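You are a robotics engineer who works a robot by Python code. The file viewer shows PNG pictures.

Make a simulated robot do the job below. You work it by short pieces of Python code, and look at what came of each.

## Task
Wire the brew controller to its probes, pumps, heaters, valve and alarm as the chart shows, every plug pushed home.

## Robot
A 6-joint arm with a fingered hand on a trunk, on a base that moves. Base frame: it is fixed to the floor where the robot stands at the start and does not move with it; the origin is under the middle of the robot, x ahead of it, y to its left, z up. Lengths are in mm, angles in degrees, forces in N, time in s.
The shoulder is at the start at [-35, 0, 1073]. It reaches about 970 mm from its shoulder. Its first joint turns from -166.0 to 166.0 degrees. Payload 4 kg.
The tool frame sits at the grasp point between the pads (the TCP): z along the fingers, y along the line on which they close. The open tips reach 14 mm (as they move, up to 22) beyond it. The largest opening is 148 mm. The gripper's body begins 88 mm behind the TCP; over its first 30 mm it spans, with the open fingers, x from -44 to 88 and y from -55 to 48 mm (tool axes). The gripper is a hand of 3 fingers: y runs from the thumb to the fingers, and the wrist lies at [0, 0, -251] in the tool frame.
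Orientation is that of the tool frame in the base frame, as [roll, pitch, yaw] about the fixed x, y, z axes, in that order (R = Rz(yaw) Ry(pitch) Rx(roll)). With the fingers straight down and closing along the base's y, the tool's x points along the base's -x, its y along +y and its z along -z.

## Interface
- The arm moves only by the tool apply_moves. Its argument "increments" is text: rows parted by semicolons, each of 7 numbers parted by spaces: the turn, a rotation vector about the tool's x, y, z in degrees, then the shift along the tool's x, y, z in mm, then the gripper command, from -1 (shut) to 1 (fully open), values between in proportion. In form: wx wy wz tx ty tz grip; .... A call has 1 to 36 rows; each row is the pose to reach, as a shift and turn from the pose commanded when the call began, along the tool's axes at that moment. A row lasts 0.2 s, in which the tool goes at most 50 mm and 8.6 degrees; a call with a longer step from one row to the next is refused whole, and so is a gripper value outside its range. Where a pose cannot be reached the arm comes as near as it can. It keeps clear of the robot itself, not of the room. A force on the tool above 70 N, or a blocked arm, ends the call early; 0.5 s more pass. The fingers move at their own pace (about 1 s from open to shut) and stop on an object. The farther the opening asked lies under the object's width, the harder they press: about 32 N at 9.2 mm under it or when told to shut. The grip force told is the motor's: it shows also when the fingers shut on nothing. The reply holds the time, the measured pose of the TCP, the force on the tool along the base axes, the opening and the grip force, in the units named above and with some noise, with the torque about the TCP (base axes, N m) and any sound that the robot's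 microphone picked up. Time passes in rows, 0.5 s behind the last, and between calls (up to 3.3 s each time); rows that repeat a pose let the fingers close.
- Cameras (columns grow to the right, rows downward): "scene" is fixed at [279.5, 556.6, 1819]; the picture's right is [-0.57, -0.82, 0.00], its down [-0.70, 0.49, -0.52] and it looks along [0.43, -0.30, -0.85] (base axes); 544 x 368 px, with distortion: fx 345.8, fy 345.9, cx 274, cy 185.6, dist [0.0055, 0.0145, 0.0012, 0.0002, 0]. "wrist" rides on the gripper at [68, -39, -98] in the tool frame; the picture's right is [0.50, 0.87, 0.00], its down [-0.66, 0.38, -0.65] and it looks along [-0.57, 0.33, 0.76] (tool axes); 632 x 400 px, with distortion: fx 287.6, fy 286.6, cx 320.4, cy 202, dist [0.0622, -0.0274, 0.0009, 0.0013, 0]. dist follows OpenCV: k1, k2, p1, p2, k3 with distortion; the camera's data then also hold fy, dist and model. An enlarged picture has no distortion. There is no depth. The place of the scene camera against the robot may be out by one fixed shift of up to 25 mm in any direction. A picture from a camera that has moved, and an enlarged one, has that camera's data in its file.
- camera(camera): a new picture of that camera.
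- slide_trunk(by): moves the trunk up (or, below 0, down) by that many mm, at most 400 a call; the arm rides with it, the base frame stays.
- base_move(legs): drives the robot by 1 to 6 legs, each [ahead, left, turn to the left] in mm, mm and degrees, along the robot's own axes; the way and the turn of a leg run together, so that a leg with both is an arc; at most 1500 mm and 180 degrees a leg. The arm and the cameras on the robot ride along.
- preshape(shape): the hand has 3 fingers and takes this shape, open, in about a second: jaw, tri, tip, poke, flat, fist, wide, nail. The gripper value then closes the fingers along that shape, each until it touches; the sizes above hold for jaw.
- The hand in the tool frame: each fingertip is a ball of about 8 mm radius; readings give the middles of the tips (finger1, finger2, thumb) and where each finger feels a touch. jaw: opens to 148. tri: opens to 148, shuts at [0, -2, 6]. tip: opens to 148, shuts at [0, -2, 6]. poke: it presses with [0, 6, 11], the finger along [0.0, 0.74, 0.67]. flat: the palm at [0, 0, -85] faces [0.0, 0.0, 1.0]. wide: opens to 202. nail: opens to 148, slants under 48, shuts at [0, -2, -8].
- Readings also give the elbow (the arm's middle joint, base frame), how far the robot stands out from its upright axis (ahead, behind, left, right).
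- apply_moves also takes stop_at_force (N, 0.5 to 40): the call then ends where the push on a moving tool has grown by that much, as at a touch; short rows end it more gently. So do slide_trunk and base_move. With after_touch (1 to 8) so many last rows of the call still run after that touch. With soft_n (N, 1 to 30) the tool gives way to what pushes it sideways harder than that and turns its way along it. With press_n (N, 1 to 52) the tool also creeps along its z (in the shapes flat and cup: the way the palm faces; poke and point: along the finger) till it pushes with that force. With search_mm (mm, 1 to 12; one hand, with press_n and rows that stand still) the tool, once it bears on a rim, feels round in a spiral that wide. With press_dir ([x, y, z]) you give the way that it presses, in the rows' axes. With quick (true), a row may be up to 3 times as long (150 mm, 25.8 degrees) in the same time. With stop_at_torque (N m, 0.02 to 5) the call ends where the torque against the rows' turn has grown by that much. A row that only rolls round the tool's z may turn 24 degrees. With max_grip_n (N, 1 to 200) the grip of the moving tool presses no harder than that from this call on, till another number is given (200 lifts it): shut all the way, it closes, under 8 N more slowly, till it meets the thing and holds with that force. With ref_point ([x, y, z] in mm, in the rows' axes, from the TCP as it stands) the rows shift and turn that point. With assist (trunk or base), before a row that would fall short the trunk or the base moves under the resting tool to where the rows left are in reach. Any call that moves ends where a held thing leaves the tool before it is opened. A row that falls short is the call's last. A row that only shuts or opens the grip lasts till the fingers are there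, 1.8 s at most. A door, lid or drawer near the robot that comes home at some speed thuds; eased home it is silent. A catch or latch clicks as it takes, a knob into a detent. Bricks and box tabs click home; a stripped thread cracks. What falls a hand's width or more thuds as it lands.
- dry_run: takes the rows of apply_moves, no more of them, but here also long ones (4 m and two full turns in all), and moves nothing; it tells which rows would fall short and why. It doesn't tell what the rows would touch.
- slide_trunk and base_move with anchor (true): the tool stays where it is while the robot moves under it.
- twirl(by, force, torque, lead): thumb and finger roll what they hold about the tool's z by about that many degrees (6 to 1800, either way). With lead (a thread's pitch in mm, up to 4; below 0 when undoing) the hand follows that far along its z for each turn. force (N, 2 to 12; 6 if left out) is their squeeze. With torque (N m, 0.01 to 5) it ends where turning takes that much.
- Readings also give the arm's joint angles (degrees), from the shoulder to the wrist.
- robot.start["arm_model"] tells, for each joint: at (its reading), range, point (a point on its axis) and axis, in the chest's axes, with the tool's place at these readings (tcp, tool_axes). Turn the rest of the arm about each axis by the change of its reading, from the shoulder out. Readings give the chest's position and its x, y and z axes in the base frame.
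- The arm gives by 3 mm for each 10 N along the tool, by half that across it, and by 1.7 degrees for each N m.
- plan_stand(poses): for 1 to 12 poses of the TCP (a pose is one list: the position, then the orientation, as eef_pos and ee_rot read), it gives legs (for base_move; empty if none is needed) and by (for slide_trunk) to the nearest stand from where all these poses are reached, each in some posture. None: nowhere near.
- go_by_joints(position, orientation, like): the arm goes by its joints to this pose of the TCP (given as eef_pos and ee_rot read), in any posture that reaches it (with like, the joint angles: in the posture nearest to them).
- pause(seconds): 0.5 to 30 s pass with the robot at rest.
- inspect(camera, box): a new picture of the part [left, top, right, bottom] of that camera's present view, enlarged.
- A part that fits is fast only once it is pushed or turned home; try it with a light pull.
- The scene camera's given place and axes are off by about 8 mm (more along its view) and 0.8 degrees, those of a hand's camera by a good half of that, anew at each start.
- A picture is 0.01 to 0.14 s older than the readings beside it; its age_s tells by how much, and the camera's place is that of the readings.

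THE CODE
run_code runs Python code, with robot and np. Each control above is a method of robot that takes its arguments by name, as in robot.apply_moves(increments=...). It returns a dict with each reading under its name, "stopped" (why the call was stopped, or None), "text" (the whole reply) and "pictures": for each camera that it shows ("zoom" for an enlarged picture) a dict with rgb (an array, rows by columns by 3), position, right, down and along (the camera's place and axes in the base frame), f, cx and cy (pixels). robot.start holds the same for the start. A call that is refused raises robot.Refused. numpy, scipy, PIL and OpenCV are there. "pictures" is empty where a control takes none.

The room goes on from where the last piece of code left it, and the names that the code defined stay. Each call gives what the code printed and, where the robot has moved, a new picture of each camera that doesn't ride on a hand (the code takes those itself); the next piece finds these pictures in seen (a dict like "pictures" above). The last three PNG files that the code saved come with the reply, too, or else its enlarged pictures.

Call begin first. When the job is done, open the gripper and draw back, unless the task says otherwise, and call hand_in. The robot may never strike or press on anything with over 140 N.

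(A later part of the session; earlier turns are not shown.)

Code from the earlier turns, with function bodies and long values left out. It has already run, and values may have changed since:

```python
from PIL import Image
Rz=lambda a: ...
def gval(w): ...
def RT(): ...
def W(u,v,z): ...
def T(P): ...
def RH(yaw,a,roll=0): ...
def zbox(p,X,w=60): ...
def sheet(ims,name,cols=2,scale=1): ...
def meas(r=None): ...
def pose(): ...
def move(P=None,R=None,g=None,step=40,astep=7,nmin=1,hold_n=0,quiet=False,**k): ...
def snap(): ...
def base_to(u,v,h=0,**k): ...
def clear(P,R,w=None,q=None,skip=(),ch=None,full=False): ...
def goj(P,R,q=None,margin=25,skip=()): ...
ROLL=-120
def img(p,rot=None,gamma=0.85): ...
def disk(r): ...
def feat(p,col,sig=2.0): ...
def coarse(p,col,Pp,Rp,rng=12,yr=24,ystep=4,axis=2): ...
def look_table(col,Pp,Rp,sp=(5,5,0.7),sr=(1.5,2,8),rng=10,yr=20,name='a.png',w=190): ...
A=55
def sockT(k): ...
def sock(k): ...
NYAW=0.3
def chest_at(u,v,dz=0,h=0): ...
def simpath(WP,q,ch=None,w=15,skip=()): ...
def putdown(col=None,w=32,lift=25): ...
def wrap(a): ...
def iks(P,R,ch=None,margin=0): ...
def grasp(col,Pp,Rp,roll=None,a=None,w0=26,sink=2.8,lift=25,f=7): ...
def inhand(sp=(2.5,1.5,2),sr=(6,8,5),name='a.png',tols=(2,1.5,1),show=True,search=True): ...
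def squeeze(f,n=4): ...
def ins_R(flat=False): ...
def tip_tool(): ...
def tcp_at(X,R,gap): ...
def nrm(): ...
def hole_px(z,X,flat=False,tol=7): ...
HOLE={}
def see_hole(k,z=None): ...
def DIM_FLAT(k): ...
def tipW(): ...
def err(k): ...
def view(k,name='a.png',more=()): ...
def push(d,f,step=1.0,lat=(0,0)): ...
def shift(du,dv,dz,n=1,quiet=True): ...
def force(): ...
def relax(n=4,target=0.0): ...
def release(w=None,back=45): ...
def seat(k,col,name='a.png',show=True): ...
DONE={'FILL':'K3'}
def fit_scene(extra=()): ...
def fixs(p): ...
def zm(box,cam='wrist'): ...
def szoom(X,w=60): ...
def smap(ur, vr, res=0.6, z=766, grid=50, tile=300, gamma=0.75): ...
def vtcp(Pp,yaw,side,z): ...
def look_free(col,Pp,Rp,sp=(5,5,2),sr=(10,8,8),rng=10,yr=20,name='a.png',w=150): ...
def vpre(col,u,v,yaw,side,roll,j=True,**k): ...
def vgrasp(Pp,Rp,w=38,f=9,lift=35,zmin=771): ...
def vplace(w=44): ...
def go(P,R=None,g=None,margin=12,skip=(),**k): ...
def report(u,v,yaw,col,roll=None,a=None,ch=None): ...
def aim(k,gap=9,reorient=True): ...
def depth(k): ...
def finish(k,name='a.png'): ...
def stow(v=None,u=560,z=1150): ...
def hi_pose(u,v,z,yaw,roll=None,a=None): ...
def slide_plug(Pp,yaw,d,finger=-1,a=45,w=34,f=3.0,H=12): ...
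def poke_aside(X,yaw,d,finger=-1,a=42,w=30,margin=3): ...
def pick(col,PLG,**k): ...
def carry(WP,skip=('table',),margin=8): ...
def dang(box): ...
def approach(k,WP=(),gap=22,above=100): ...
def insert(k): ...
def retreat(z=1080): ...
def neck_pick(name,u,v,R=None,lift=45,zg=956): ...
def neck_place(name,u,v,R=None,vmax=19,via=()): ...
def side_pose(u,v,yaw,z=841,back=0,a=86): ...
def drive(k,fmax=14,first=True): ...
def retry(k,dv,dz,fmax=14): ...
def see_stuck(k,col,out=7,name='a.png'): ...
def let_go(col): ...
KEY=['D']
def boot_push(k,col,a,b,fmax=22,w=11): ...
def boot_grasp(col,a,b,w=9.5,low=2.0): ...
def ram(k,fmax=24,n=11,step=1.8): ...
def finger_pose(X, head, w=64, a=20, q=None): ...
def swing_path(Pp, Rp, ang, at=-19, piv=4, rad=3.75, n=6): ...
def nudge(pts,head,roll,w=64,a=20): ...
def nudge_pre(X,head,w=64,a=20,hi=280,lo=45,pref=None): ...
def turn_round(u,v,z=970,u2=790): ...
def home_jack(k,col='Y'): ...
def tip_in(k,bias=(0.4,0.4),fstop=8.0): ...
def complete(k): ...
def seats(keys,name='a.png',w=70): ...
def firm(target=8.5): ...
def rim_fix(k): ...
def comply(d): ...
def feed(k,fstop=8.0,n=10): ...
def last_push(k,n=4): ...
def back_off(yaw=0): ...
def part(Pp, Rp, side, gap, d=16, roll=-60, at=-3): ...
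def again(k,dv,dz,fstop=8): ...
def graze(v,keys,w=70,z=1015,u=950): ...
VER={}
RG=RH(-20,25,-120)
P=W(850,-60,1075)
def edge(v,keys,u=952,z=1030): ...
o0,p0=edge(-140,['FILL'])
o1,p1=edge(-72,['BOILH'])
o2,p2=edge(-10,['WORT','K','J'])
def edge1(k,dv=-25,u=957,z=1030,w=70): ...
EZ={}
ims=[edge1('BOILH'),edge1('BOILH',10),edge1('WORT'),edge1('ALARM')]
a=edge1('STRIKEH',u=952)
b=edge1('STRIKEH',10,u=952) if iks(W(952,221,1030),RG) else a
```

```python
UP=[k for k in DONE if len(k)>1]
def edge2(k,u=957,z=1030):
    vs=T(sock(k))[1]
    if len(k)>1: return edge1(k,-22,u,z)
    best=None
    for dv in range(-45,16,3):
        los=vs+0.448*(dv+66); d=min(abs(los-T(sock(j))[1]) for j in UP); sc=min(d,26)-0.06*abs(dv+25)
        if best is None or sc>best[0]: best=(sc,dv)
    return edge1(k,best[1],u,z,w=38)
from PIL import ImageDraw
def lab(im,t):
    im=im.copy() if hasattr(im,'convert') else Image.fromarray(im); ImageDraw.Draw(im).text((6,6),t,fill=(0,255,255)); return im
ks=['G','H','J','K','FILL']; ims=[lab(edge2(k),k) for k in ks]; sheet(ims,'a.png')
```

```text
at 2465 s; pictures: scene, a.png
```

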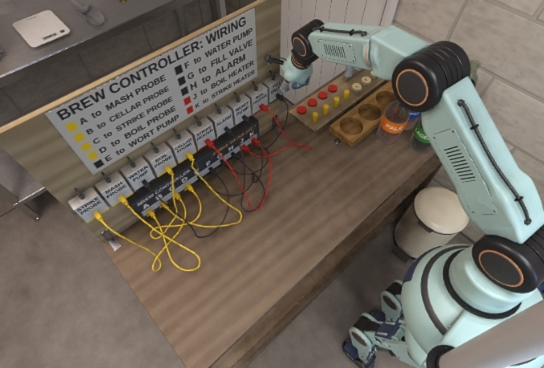

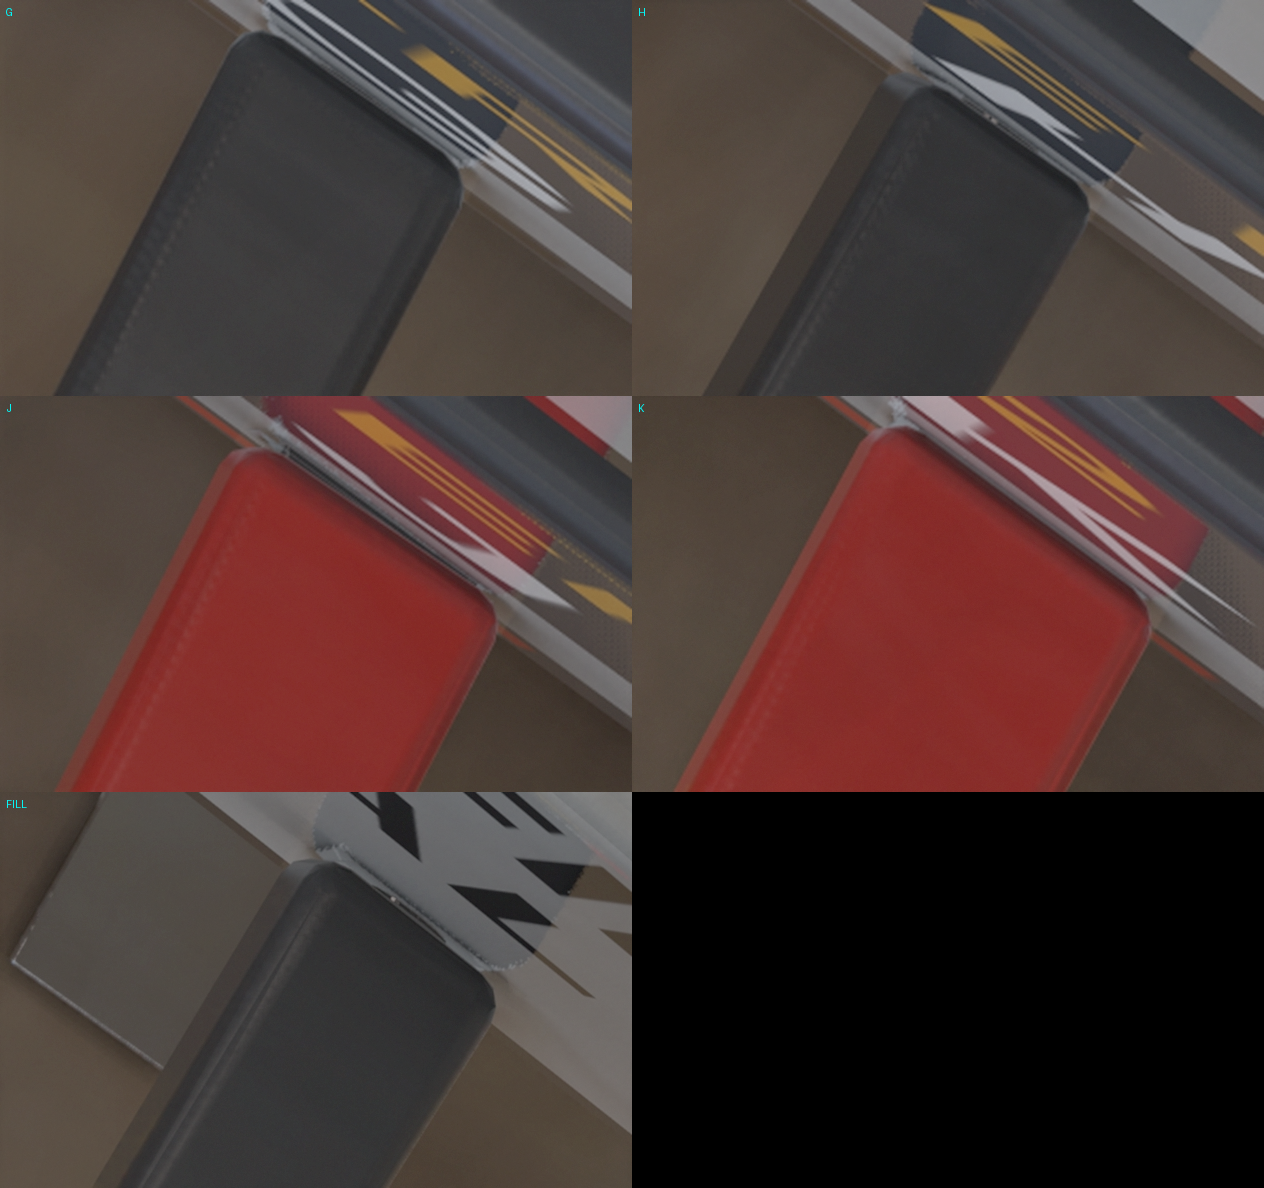

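```python
go(W(850,-60,1075),RG,quiet=True); hi_pose(840,-10,1040,0)
R2=RT()@Rz(NYAW)@RT().T@RH(0,A,ROLL)
def press_pre(k,out=1):
    col=DONE[k]; KEY[0]=k; X=sock(k); HOLE.setdefault(k,X)
    if len(k)>1: go(X+W(-80,0,55),R2,g=gval(30),margin=6,quiet=True)
    else:
        go(W(905,T(X)[1],1000 if pose()[0][2]>990 else pose()[0][2]),R2,g=gval(26),margin=6,quiet=True); go(X+W(-70,0,95),R2,margin=6,quiet=True,step=20)
    go(X+W(-52,0,27),R2,g=gval(30),margin=4,step=12,quiet=True,hold_n=1)
    a,b=see_stuck(k,col,out,name='b.png'); return a,b
ab=press_pre('BOILH',2)
```

```text
goj [  1.  25. 121.  -3. -26.  62.] (114.2, 'panel') t2468 T[ 839.8  -10.3 1041.9] F[-0.9 -0.2 -0.2] w12.0 gf0.0 q[  1  25 121  -3 -26  62]
stuck [-13.3   -2.42  -1.4 ] [ 3.2 -1.3 -1.6] {'n': 298, 'med': 0.09, 'dx': array([ 2.4, -2.3, -1.4, -1.6, -1.4,  2.9]), 'sd': array([0.4, 0.3, 0.5, 1.3, 1. , 0.6])} tip [10.   -1.12 -0.86]
at 2470 s; pictures: scene, b.png
```

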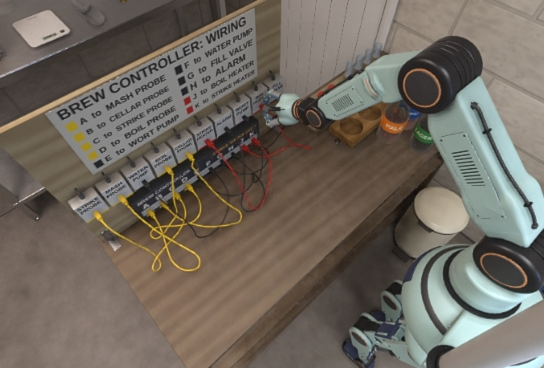

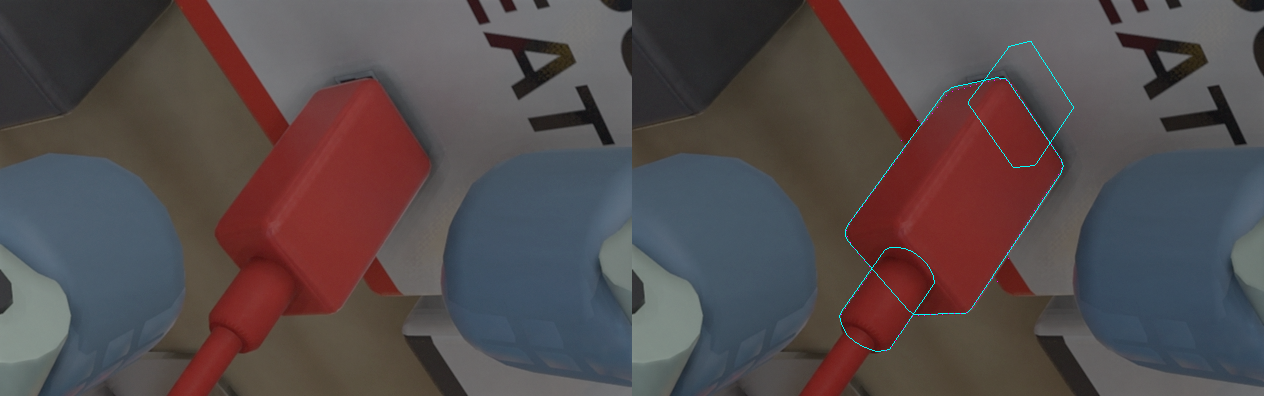

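```python
def press_home(k,a,b,fmax=16,n=12):
    col=DONE[k]
    if not boot_grasp(col,a,b): return False
    im0=img(zm([222,90,412,210]),False,0.7); log=[]; P0=meas()[0]
    for i in range(n):
        f=force()
        if np.hypot(f[1],f[2])>1.5: shift(0,*np.clip(f[1:]*0.35,-1.5,1.5),n=0)
        r=shift(1.8,0,0,n=2); f=force(); h='heard' in r['text']
        log.append('x%.1f F%.1f/%.1f/%.1f g%.0f%s'%((meas()[0]-P0)@nrm(),-f[0],f[1],f[2],r['grip_force'],' SNAP' if h else ''))
        if r['stopped'] or -f[0]>fmax: break
    print(' ; '.join(log)); im1=img(zm([222,90,412,210]),False,0.7)
    relax(target=-2.5); release(); sheet([im0,im1]+seat(k,col,show=False),'c.png'); return True
press_home('BOILH',*ab)
```

```text
t2475 T[957.8 -13.9 969.3] F[-2.7 -0.1  2. ] w10.1 gf4.6 q[  2  45  96  -5 -20  63] | touch: [-, [-4.8, 2.7, 9.3], [-2.0, -5.7, 6.5]] [-2.7 -0.1  2. ]
[[6.5, 0.3, 4.1], [0.6, -8.0, -5.4], [0.2, 8.3, -5.8]]
x1.1 F5.6/0.3/1.8 g0 ; x1.5 F9.2/0.8/1.7 g1 ; x1.9 F9.4/0.9/2.2 g0 ; x2.2 F13.6/0.2/1.4 g1 ; x1.7 F15.8/0.6/1.5 g0 ; x3.0 F19.5/0.6/1.3 g0
t2488 T[ 928.1  -11.8 1005.5] F[-0.3 -0.2  0.1] w33.2 gf0.1 q[  2  38 103  -6 -21  64]
seat gap 0.9 [-0.4 -2.9 -2.8] {'n': 305, 'med': 0.14, 'dx': array([-0.9, -0.8, -1.1, -2.8, -2.8, -0.7]), 'sd': array([0.4, 0.2, 0.5, 1.1, 0.9, 0.4])}
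at 2488 s; pictures: scene, c.png
```

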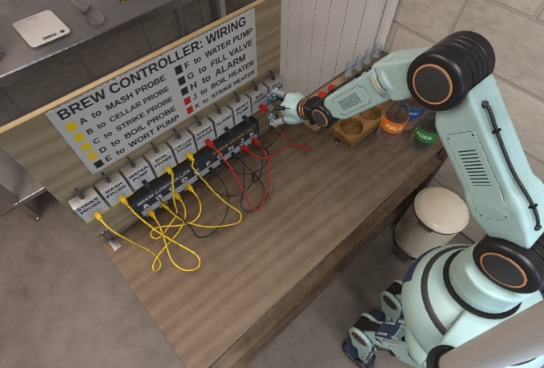

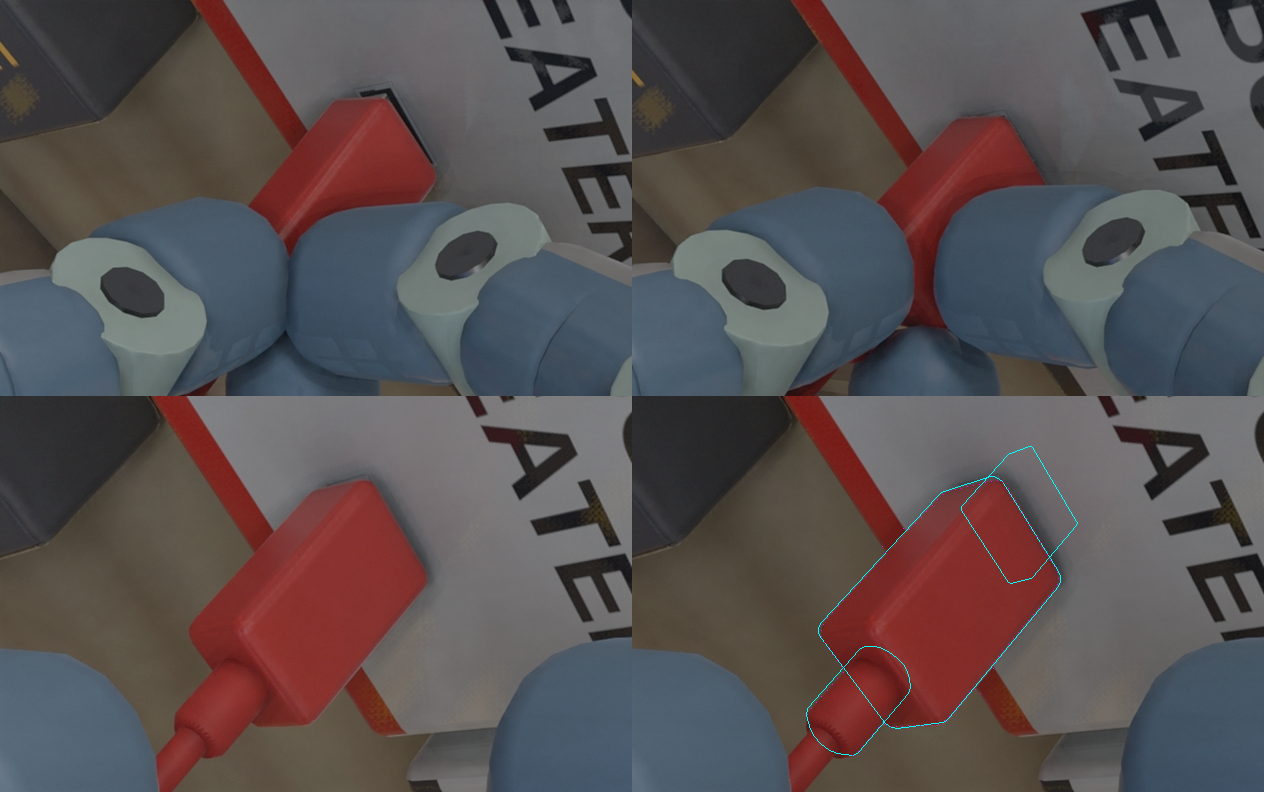

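```python
def to_edge(v):
    back_off(); P=W(850,v,1075); goj(P,RG,[q for q in iks(P,RG) if q[4]>0][0]); move(g=gval(12),quiet=True)
to_edge(-35); sheet([edge1('BOILH'),edge1('BOILH',10)],'a.png')
```

```text
goj [ -0.  26.  92. -15.  34.  91.] (120.6, 'panel') t2492 T[ 851.   -35.9 1075.6] F[ 0.2  0.2 -0.3] w33.5 gf0.0 q[  0  26  92 -15  34  91]
at 2497 s; pictures: scene, a.png
```

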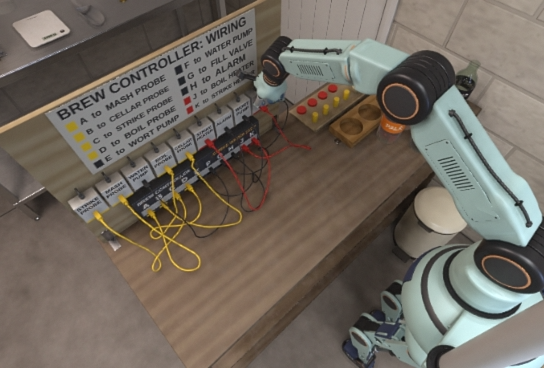

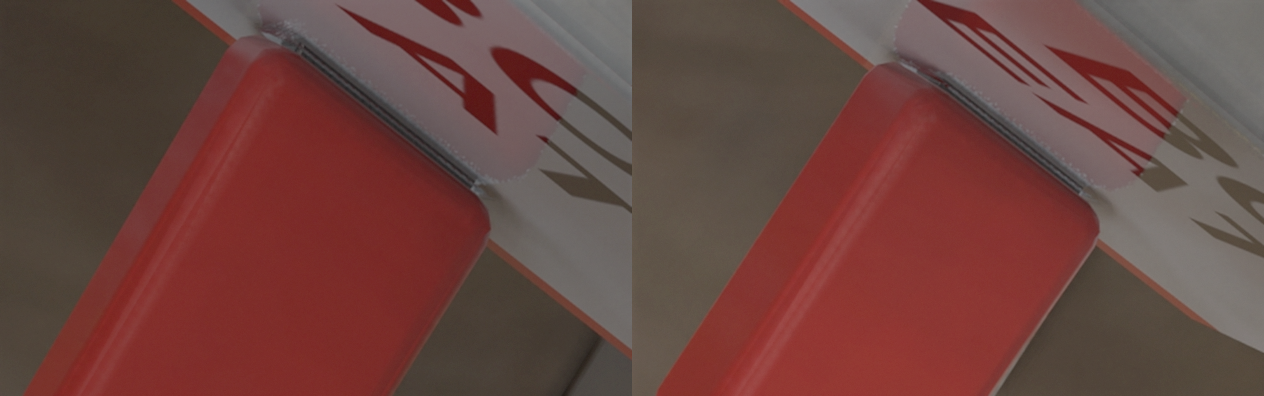

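```python
def press_home(k,a,b,fmax=17,n=12,low=0.0):
    col=DONE[k]
    if not boot_grasp(col,a,b,low=low): return False
    im0=img(zm([222,90,412,210]),False,0.7); log=[]; P0=meas()[0]
    for i in range(n):
        f=force()
        if np.hypot(f[1],f[2])>1.0: shift(0,*np.clip(f[1:]*0.35,-1.0,1.0),n=0)
        r=shift(1.8,0,0,n=2); f=force(); h='heard' in r['text']
        log.append('x%.1f F%.1f/%.1f/%.1f g%.0f%s'%((meas()[0]-P0)@nrm(),-f[0],f[1],f[2],r['grip_force'],' SNAP' if h else ''))
        if r['stopped'] or -f[0]>fmax: break
    print(' ; '.join(log)); im1=img(zm([222,90,412,210]),False,0.7)
    relax(target=-2.5); release(); sheet([im0,im1]+seat(k,col,show=False),'c.png'); return True
def to_tilt(v): 
    go(W(850,v,1075),RG,quiet=True); hi_pose(840,v,1040,0)
to_tilt(-10); ab=press_pre('BOILH',1); press_home('BOILH',*ab)
```

```text
goj [  1.  25. 121.  -3. -26.  62.] (114.8, 'panel') t2499 T[ 840.2  -10.9 1039. ] F[-0.3  0.3  0.3] w12.3 gf0.0 q[  1  25 121  -2 -26  62]
stuck [-12.52  -2.1   -3.03] [ 1.1 -5.6 -0.8] {'n': 289, 'med': 0.11, 'dx': array([ 2.2, -2. , -3. , -0.7, -5.6,  0.8]), 'sd': array([0.4, 0.3, 0.5, 1.4, 1.2, 0.7])} tip [10.71 -1.65 -0.74]
t2507 T[958.8 -12.5 970.4] F[-2.  -0.4  2.1] w12.4 gf5.0 q[  1  45  95  -4 -20  63] | touch: [[6.6, 2.4, 13.3], [-7.1, 3.4, 10.1], [-3.5, -7.5, 5.8]] [-2.1 -0.4  2.1]
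[[8.1, 1.2, 5.0], [0.6, -8.9, -6.7], [-0.7, 10.8, -8.1]]
x0.2 F5.0/-0.7/1.7 g5 ; x1.9 F6.9/0.3/1.3 g5 ; x2.8 F10.3/-0.7/1.1 g4 ; x2.8 F13.7/-0.8/0.1 g6 ; x3.3 F16.1/-1.5/0.7 g5 ; x3.3 F20.1/0.3/1.8 g5
t2519 T[ 928.7  -12.6 1000.1] F[ 0.5 -0.5 -0.3] w33.7 gf0.1 q[  2  38 103  -4 -21  63]
seat gap -0.6 [ 0.2 -2.8 -1.7] {'n': 315, 'med': 0.13, 'dx': array([ 0.6, -1. , -1.1, -1.7, -2.8, -0.1]), 'sd': array([0.4, 0.2, 0.4, 1.1, 0.8, 0.4])}
at 2519 s; pictures: scene, b.png, c.png
```

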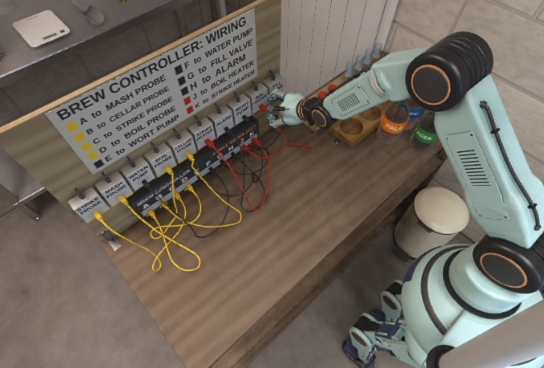

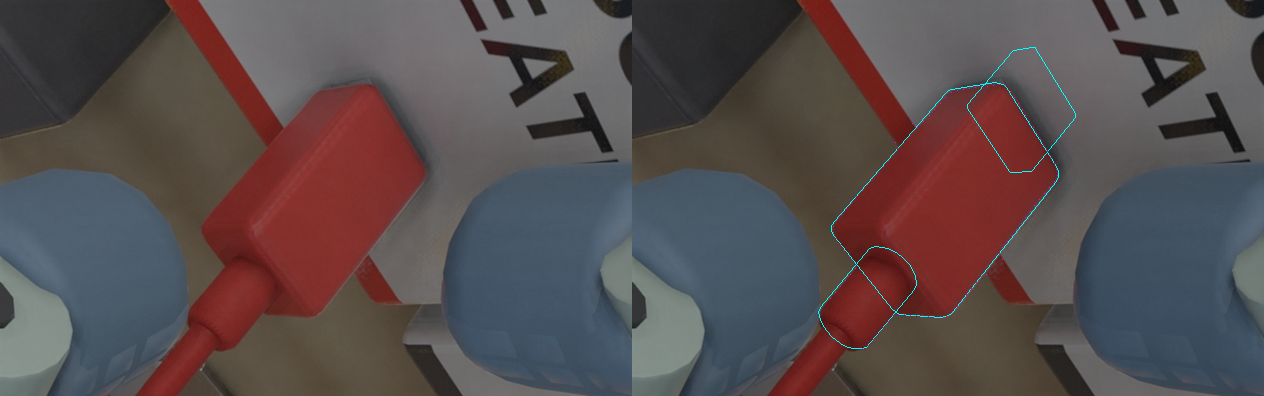

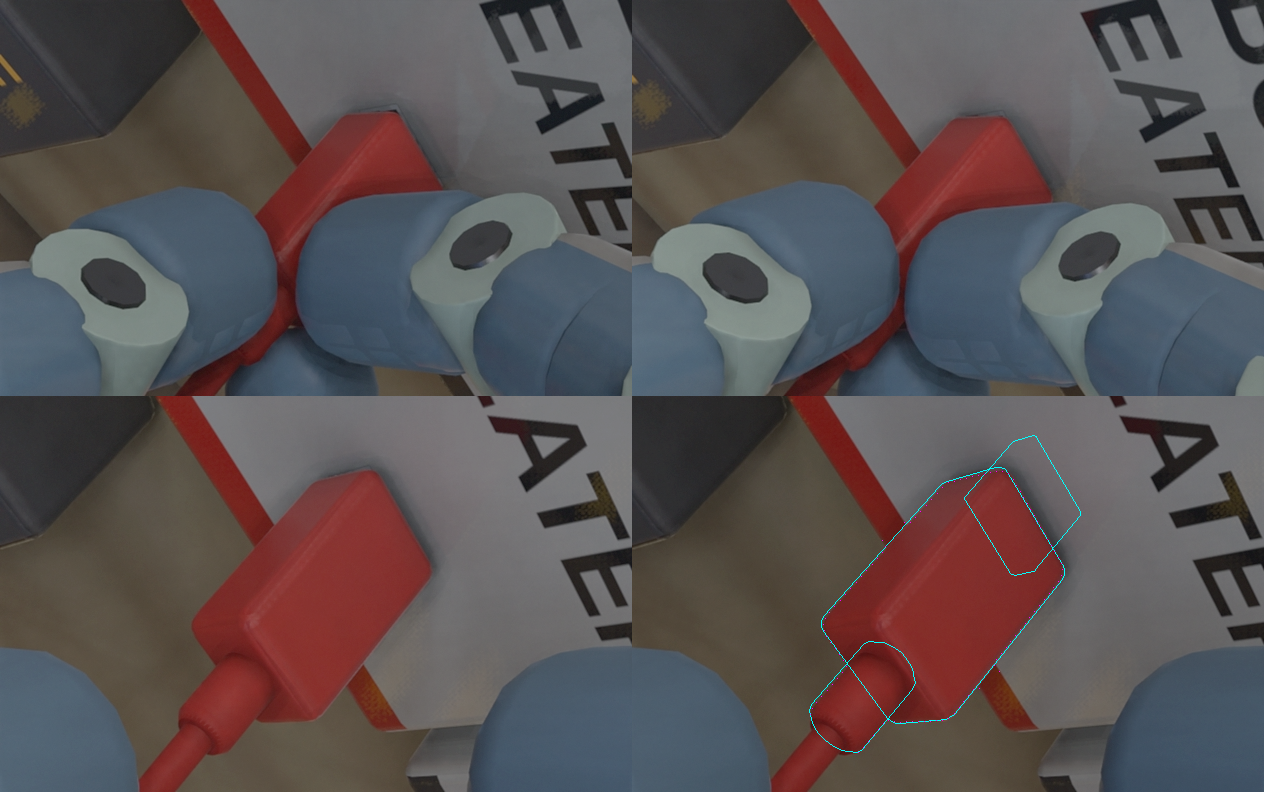

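```python
go(pose()[0]+W(-35,0,35),R2,margin=5,quiet=True)
ab=press_pre('FILL',0.7); press_home('FILL',*ab,fmax=15)
to_edge(-105); sheet([lab(edge2('FILL'),'FILL'),lab(edge2('BOILH'),'BOILH')],'a.png')
```

```text
stuck [-13.98   0.8   -1.12] [ 0.4 -2.  -2. ] {'n': 266, 'med': 0.05, 'dx': array([ 0.3,  0.9, -1.1, -2. , -2. ,  0.1]), 'sd': array([0.5, 0.4, 0.7, 1.2, 1.2, 0.6])} tip [ 9.11  0.98 -0.32]
t2527 T[959.6 -84.8 973.1] F[-2.7 -0.   1.7] w10.7 gf10.6 q[  9  45  94 -24 -20  78] | touch: [-, [-4.6, 1.6, 7.0], [-1.8, -4.7, 5.5]] [-2.7 -0.   1.7]
[[6.0, 0.6, 4.6], [0.6, -7.8, -4.9], [1.2, 7.9, -6.5]]
x-0.2 F3.6/0.7/2.5 g1 ; x0.9 F5.0/0.2/1.2 g0 ; x2.9 F8.0/-0.1/1.2 g1 ; x3.3 F12.1/-0.3/1.0 g1 ; x3.6 F13.6/1.1/1.7 g0 ; x4.7 F17.1/0.5/2.5 g0
t2539 T[ 928.8  -84.6 1005.3] F[ 0.4 -1.  -0.3] w28.5 gf0.1 q[ 10  38 101 -25 -21  78]
seat gap 0.8 [ 0.1 -0.9 -1.8] {'n': 276, 'med': 0.06, 'dx': array([-0.8,  1.1, -0.1, -1.8, -0.9, -0.2]), 'sd': array([0.4, 0.2, 0.5, 1. , 0.9, 0.4])}
goj [ 7. 27. 92. -9. 33. 79.] (121.9, 'panel') t2544 T[ 851.  -104.3 1074.6] F[-0.7  0.6  0.1] w28.9 gf0.1 q[ 8 27 91 -8 33 79]
at 2548 s; pictures: scene, b.png, c.png, a.png
```

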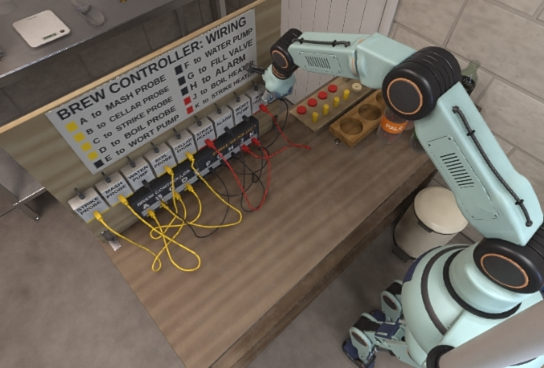

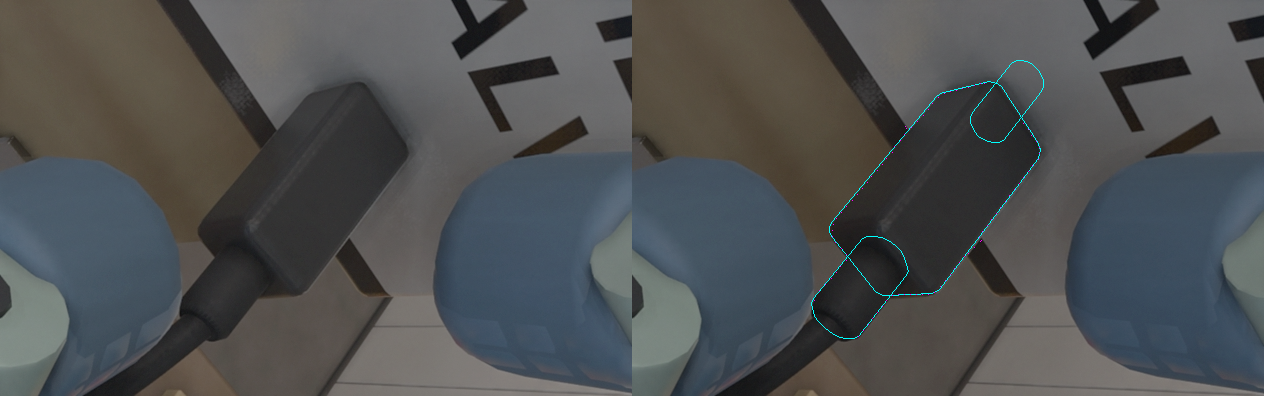

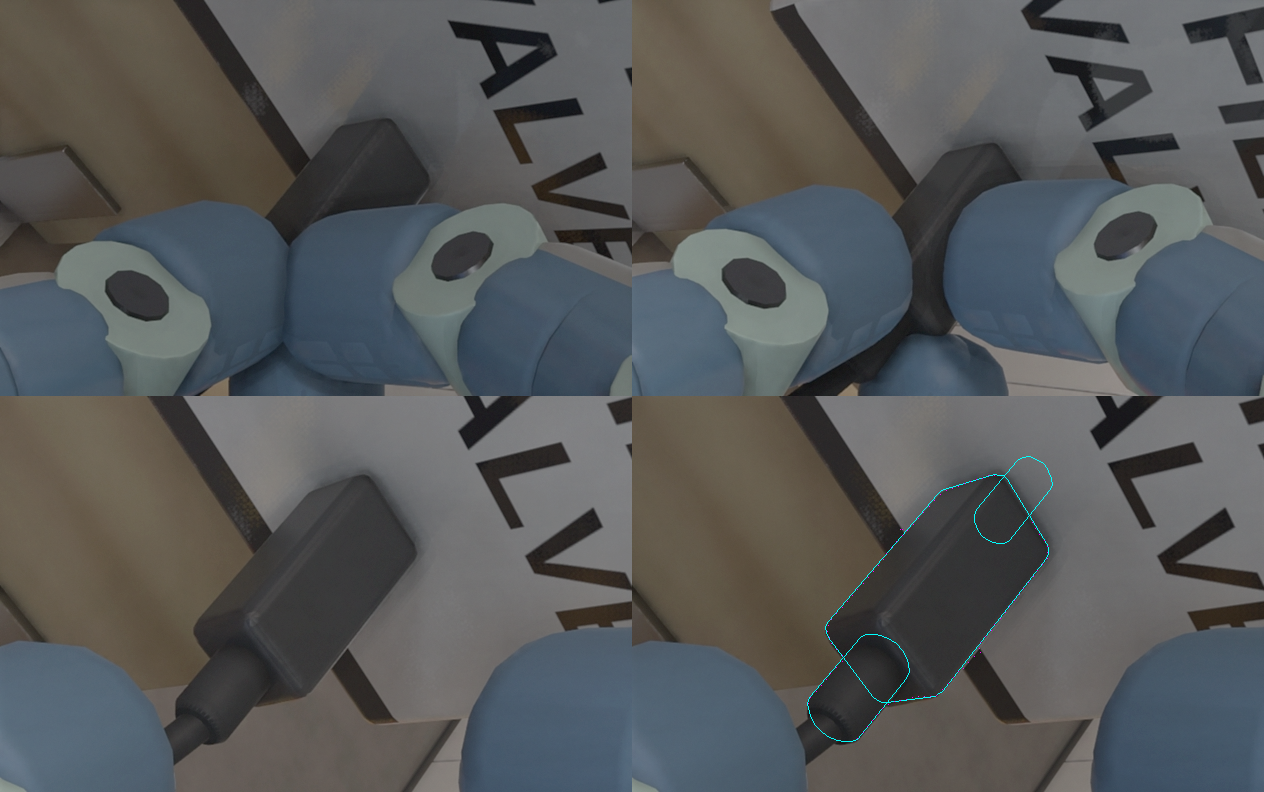

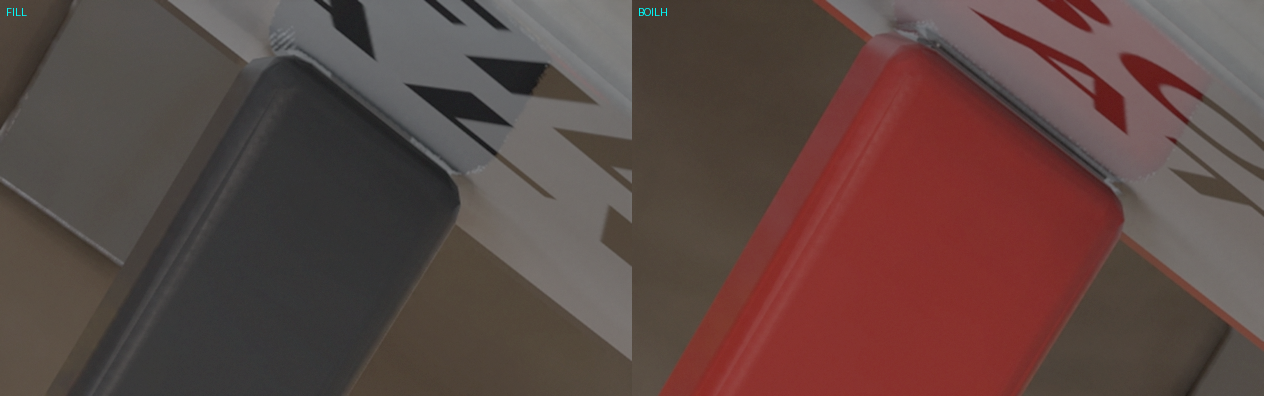

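```python
go(W(850,-20,1075),RG,quiet=True); base_to(228,240)
ks=['F','E','CELLAR','D','BOILP']; ims=[lab(edge2(k),k) for k in ks]
go(W(850,220,1075),RG,quiet=True); base_to(228,450)
ks=['C','B','WATER','A','MASH','STRIKEP']; ims2=[]
for k in ks:
    try: ims2.append(lab(edge2(k),k))
    except Exception as e: print(k,e)
sheet(ims,'a.png'); sheet(ims2,'b.png')
```

```text
base [227.9 239.2   0. ] None t2552 T[ 852.4  214.9 1076.3] F[0.2 0.9 0.5] w11.7 gf0.2 q[ -2  26  92 -16  34  93]
base [230.5 448.8  -0.1] None t2563 T[ 849.7  430.7 1075.1] F[ 0.3  0.1 -0.9] w11.4 gf0.0 q[ -2  26  93 -16  34  93]
at 2573 s; pictures: scene, a.png, b.png
```

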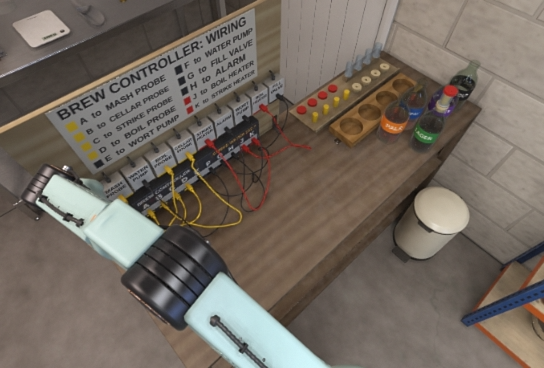

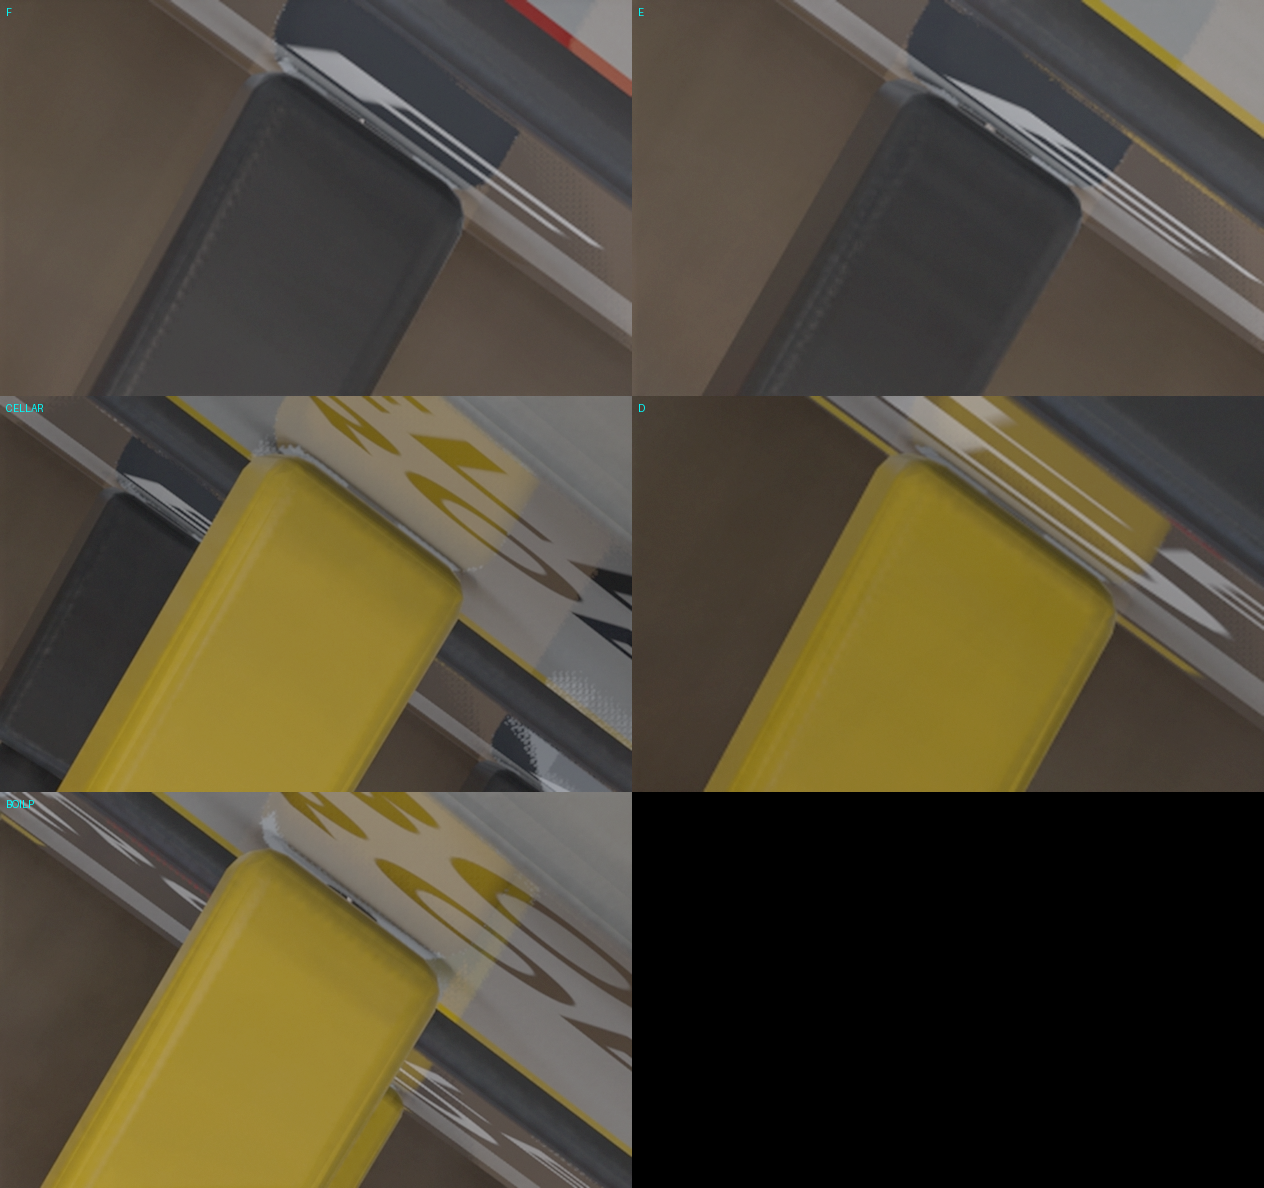

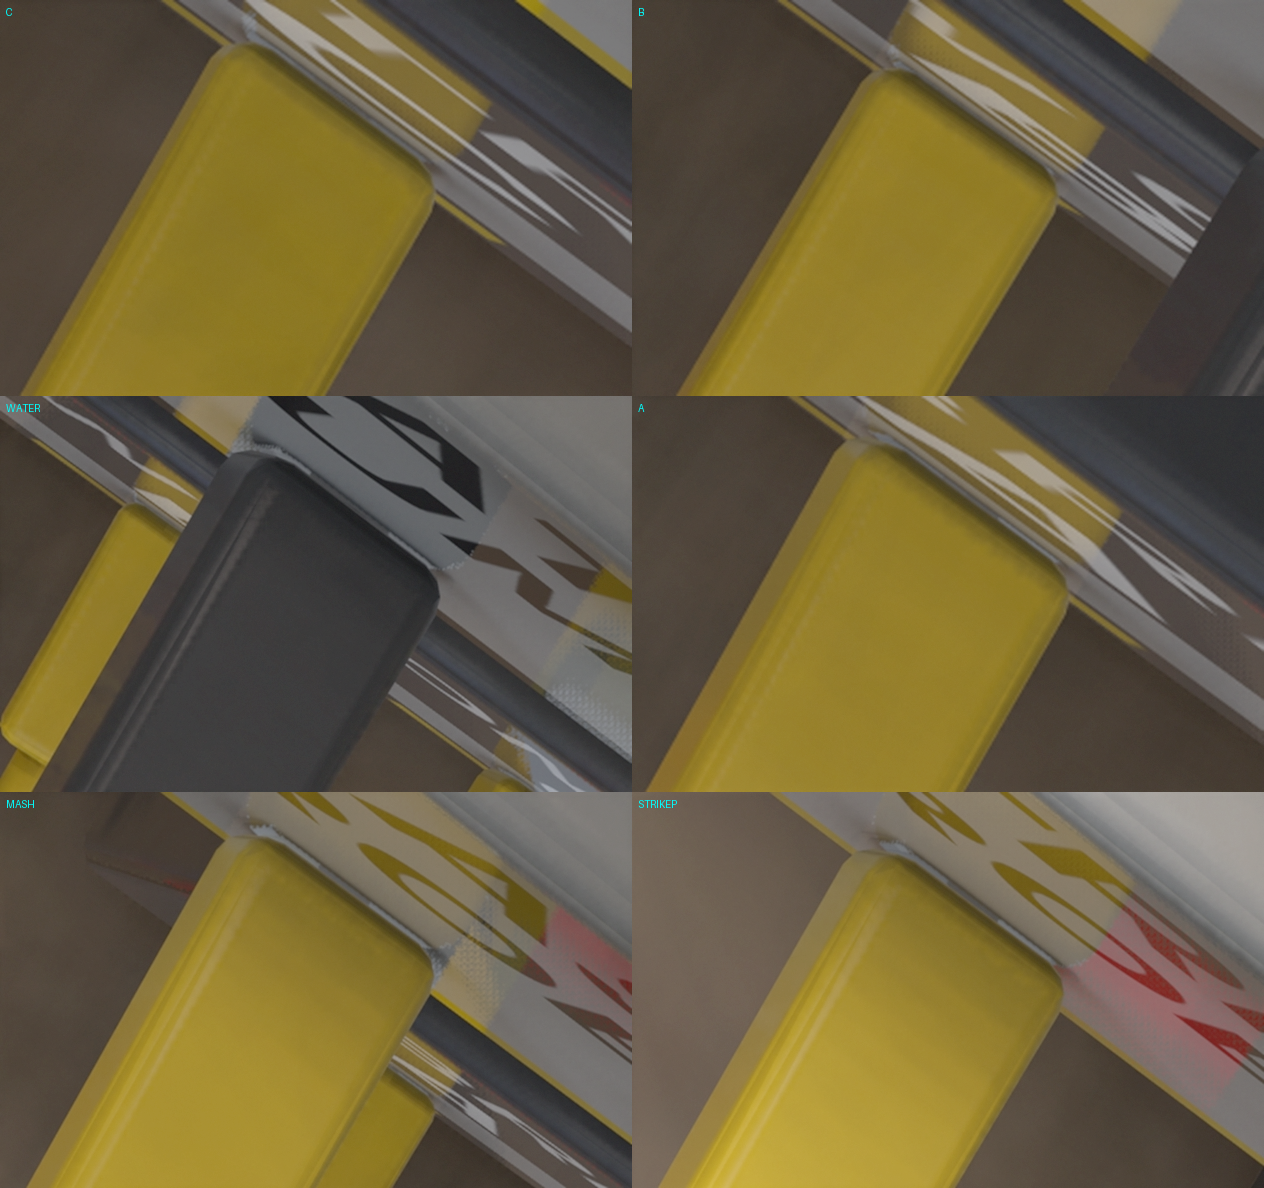

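```python
go(W(850,500,1075),RG,quiet=True); to_tilt(380); ab=press_pre('BOILP',0.8)
```

```text
goj [ 10.  25. 121. -19. -26.  72.] (113.6, 'panel') t2577 T[ 839.   378.9 1039.8] F[-0.4  0.3  0.6] w11.4 gf0.0 q[ 10  25 120 -20 -27  73]
stuck [-13.95  -0.52   0.37] [ 0.3 -0.5 -8.3] {'n': 272, 'med': 0.11, 'dx': array([ 0.5, -0.5,  0.4, -8.3, -0.5, -0. ]), 'sd': array([0.6, 0.4, 0.7, 1.1, 1.4, 0.6])} tip [13.55 -0.38  0.64]
at 2580 s; pictures: scene, b.png
```

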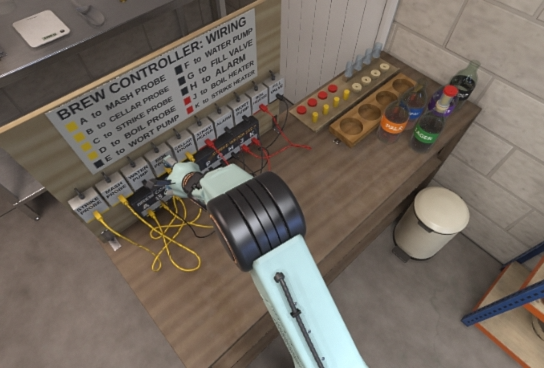

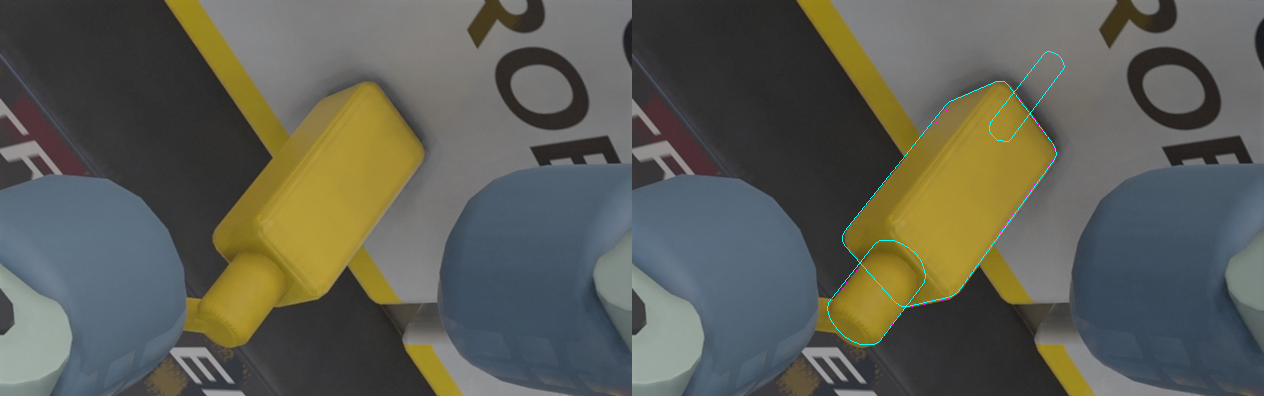

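```python
press_home('BOILP',*ab,fmax=14)
back_off(); base_to(228,110); ab=press_pre('ALARM',0.7)
```

```text
t2584 T[957.2 358.1 974.4] F[-1.8 -0.1  1.2] w12.3 gf6.5 q[ 10  45  95 -25 -21  78] [-1.8 -0.1  1.2]
[[3.1, 1.5, 2.8], [0.8, -7.7, -4.6], [0.5, 9.1, -6.6]]
x-1.3 F6.6/0.4/3.4 g1 ; x0.7 F9.0/0.1/2.8 g0 ; x1.1 F11.2/0.6/2.2 g1 ; x3.2 F12.0/0.1/2.2 g1 ; x3.1 F14.8/0.6/2.3 g1
t2597 T[ 925.   359.  1007.3] F[-0.3 -0.3 -1.3] w29.2 gf0.0 q[ 10  38 103 -26 -22  78]
seat gap -0.1 [ 1.  -0.5 -1.9] {'n': 284, 'med': 0.12, 'dx': array([ 0.1, -0.5,  0.2, -1.8, -0.5,  0.7]), 'sd': array([0.4, 0.2, 0.5, 1. , 0.9, 0.4])}
base [225.5 107.1  -0.1] None t2603 T[ 778.8   44.4 1088.5] F[ 0.2  0.7 -0.2] w29.2 gf0.0 q[ 10  14 132 -18 -30  72]
stuck [-16.01   0.65   1.2 ] [ 0.7 -0.7 -0.8] {'n': 240, 'med': 0.11, 'dx': array([-1.7,  0.7,  1.2, -0.8, -0.7,  0.4]), 'sd': array([0.6, 0.4, 0.7, 1.4, 1.3, 0.7])} tip [7.08 0.93 1.48]
at 2607 s; pictures: scene, c.png, b.png
```

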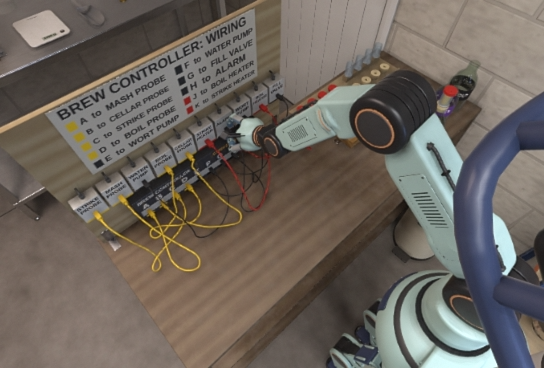

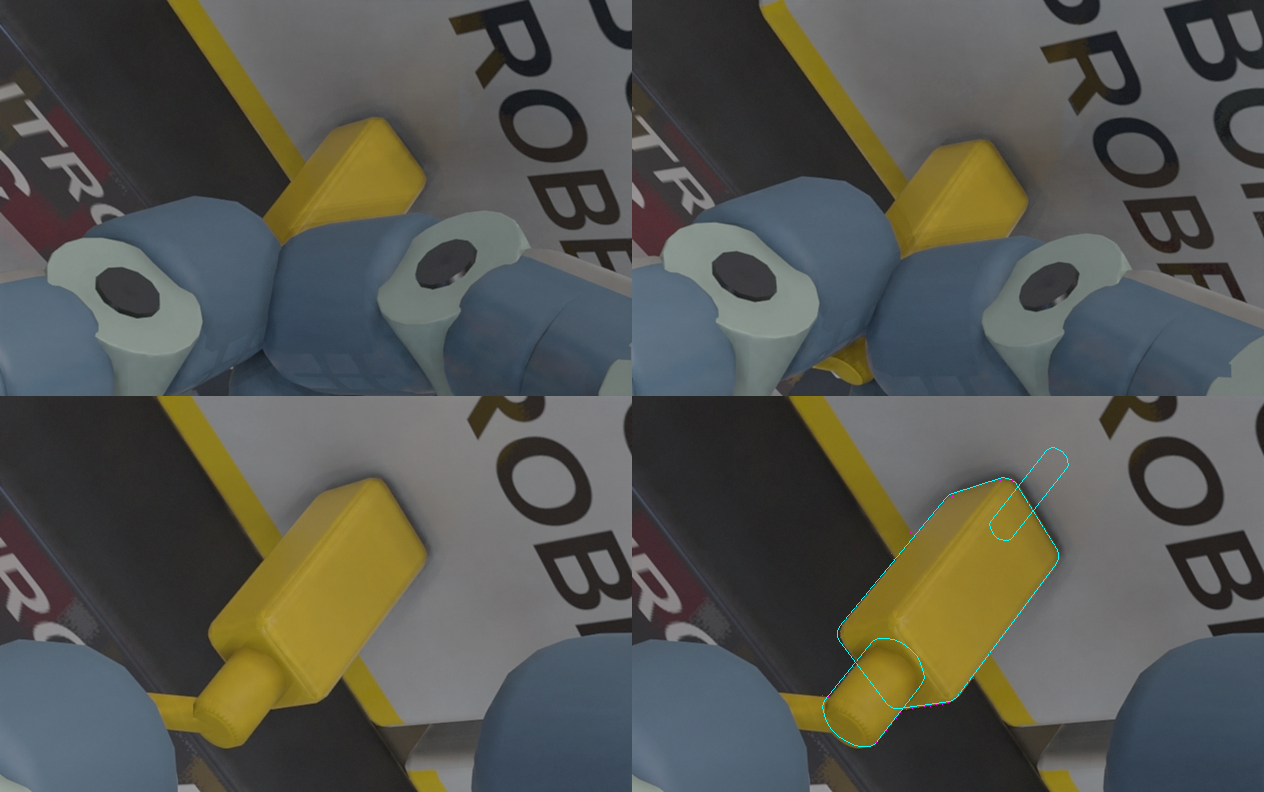

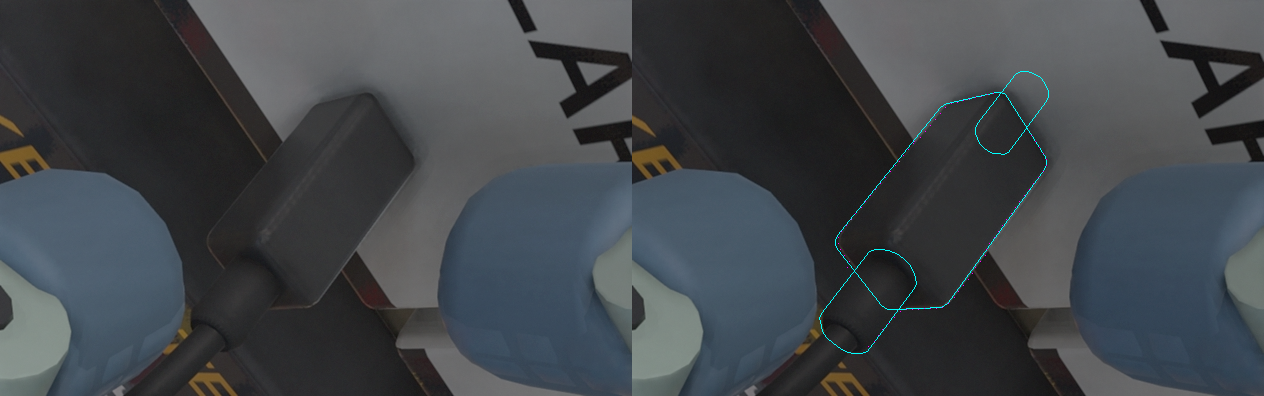

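```python
press_home('ALARM',*ab,fmax=14)
go(pose()[0]+W(-45,0,30),R2,margin=5,quiet=True); go(W(850,85,1020),R2,g=gval(20),quiet=True); p=snap(); sheet([img(p,False,0.7)],'a.png')
```

```text
t2611 T[956.5 137.8 975.3] F[-0.6 -0.7  0.5] w10.1 gf3.6 q[ -3  44  96   6 -20  55] | touch: [-, -, [-2.6, -6.4, 5.8]] [-0.6 -0.7  0.5]
[[7.2, 0.0, 3.5], [0.7, -8.3, -6.0], [0.5, 9.4, -6.4]]
x2.3 F2.2/-0.4/1.2 g0 ; x2.2 F2.6/-0.3/0.7 g0 ; x3.5 F5.6/-0.5/0.9 g0 ; x2.5 F8.1/-1.0/0.8 g0 ; x3.5 F11.3/-1.3/1.8 g1 ; x6.3 F13.0/-1.0/2.0 g1 ; x12.5 F6.9/-0.5/0.8 g0 ; x14.3 F2.9/0.7/-0.2 g1 ; x16.9 F2.9/0.0/-0.5 g1 ; x17.8 F3.0/0.1/0.4 g1 ; x19.2 F2.8/-0.5/0.2 g0 ; x21.1 F3.2/0.9/-0.5 g0
t2625 T[ 945.6  136.3 1007.1] F[-0.2 -0.1  0. ] w29.3 gf0.0 q[ -3  39  99   8 -18  54]
seat gap 0.2 [1.1 0.6 3.3] {'n': 200, 'med': 0.09, 'dx': array([-0.2,  0.3,  0.4,  3.3,  0.6,  0.8]), 'sd': array([0.4, 0.3, 0.5, 1.5, 1. , 0.6])}
at 2628 s; pictures: scene, c.png, a.png
```

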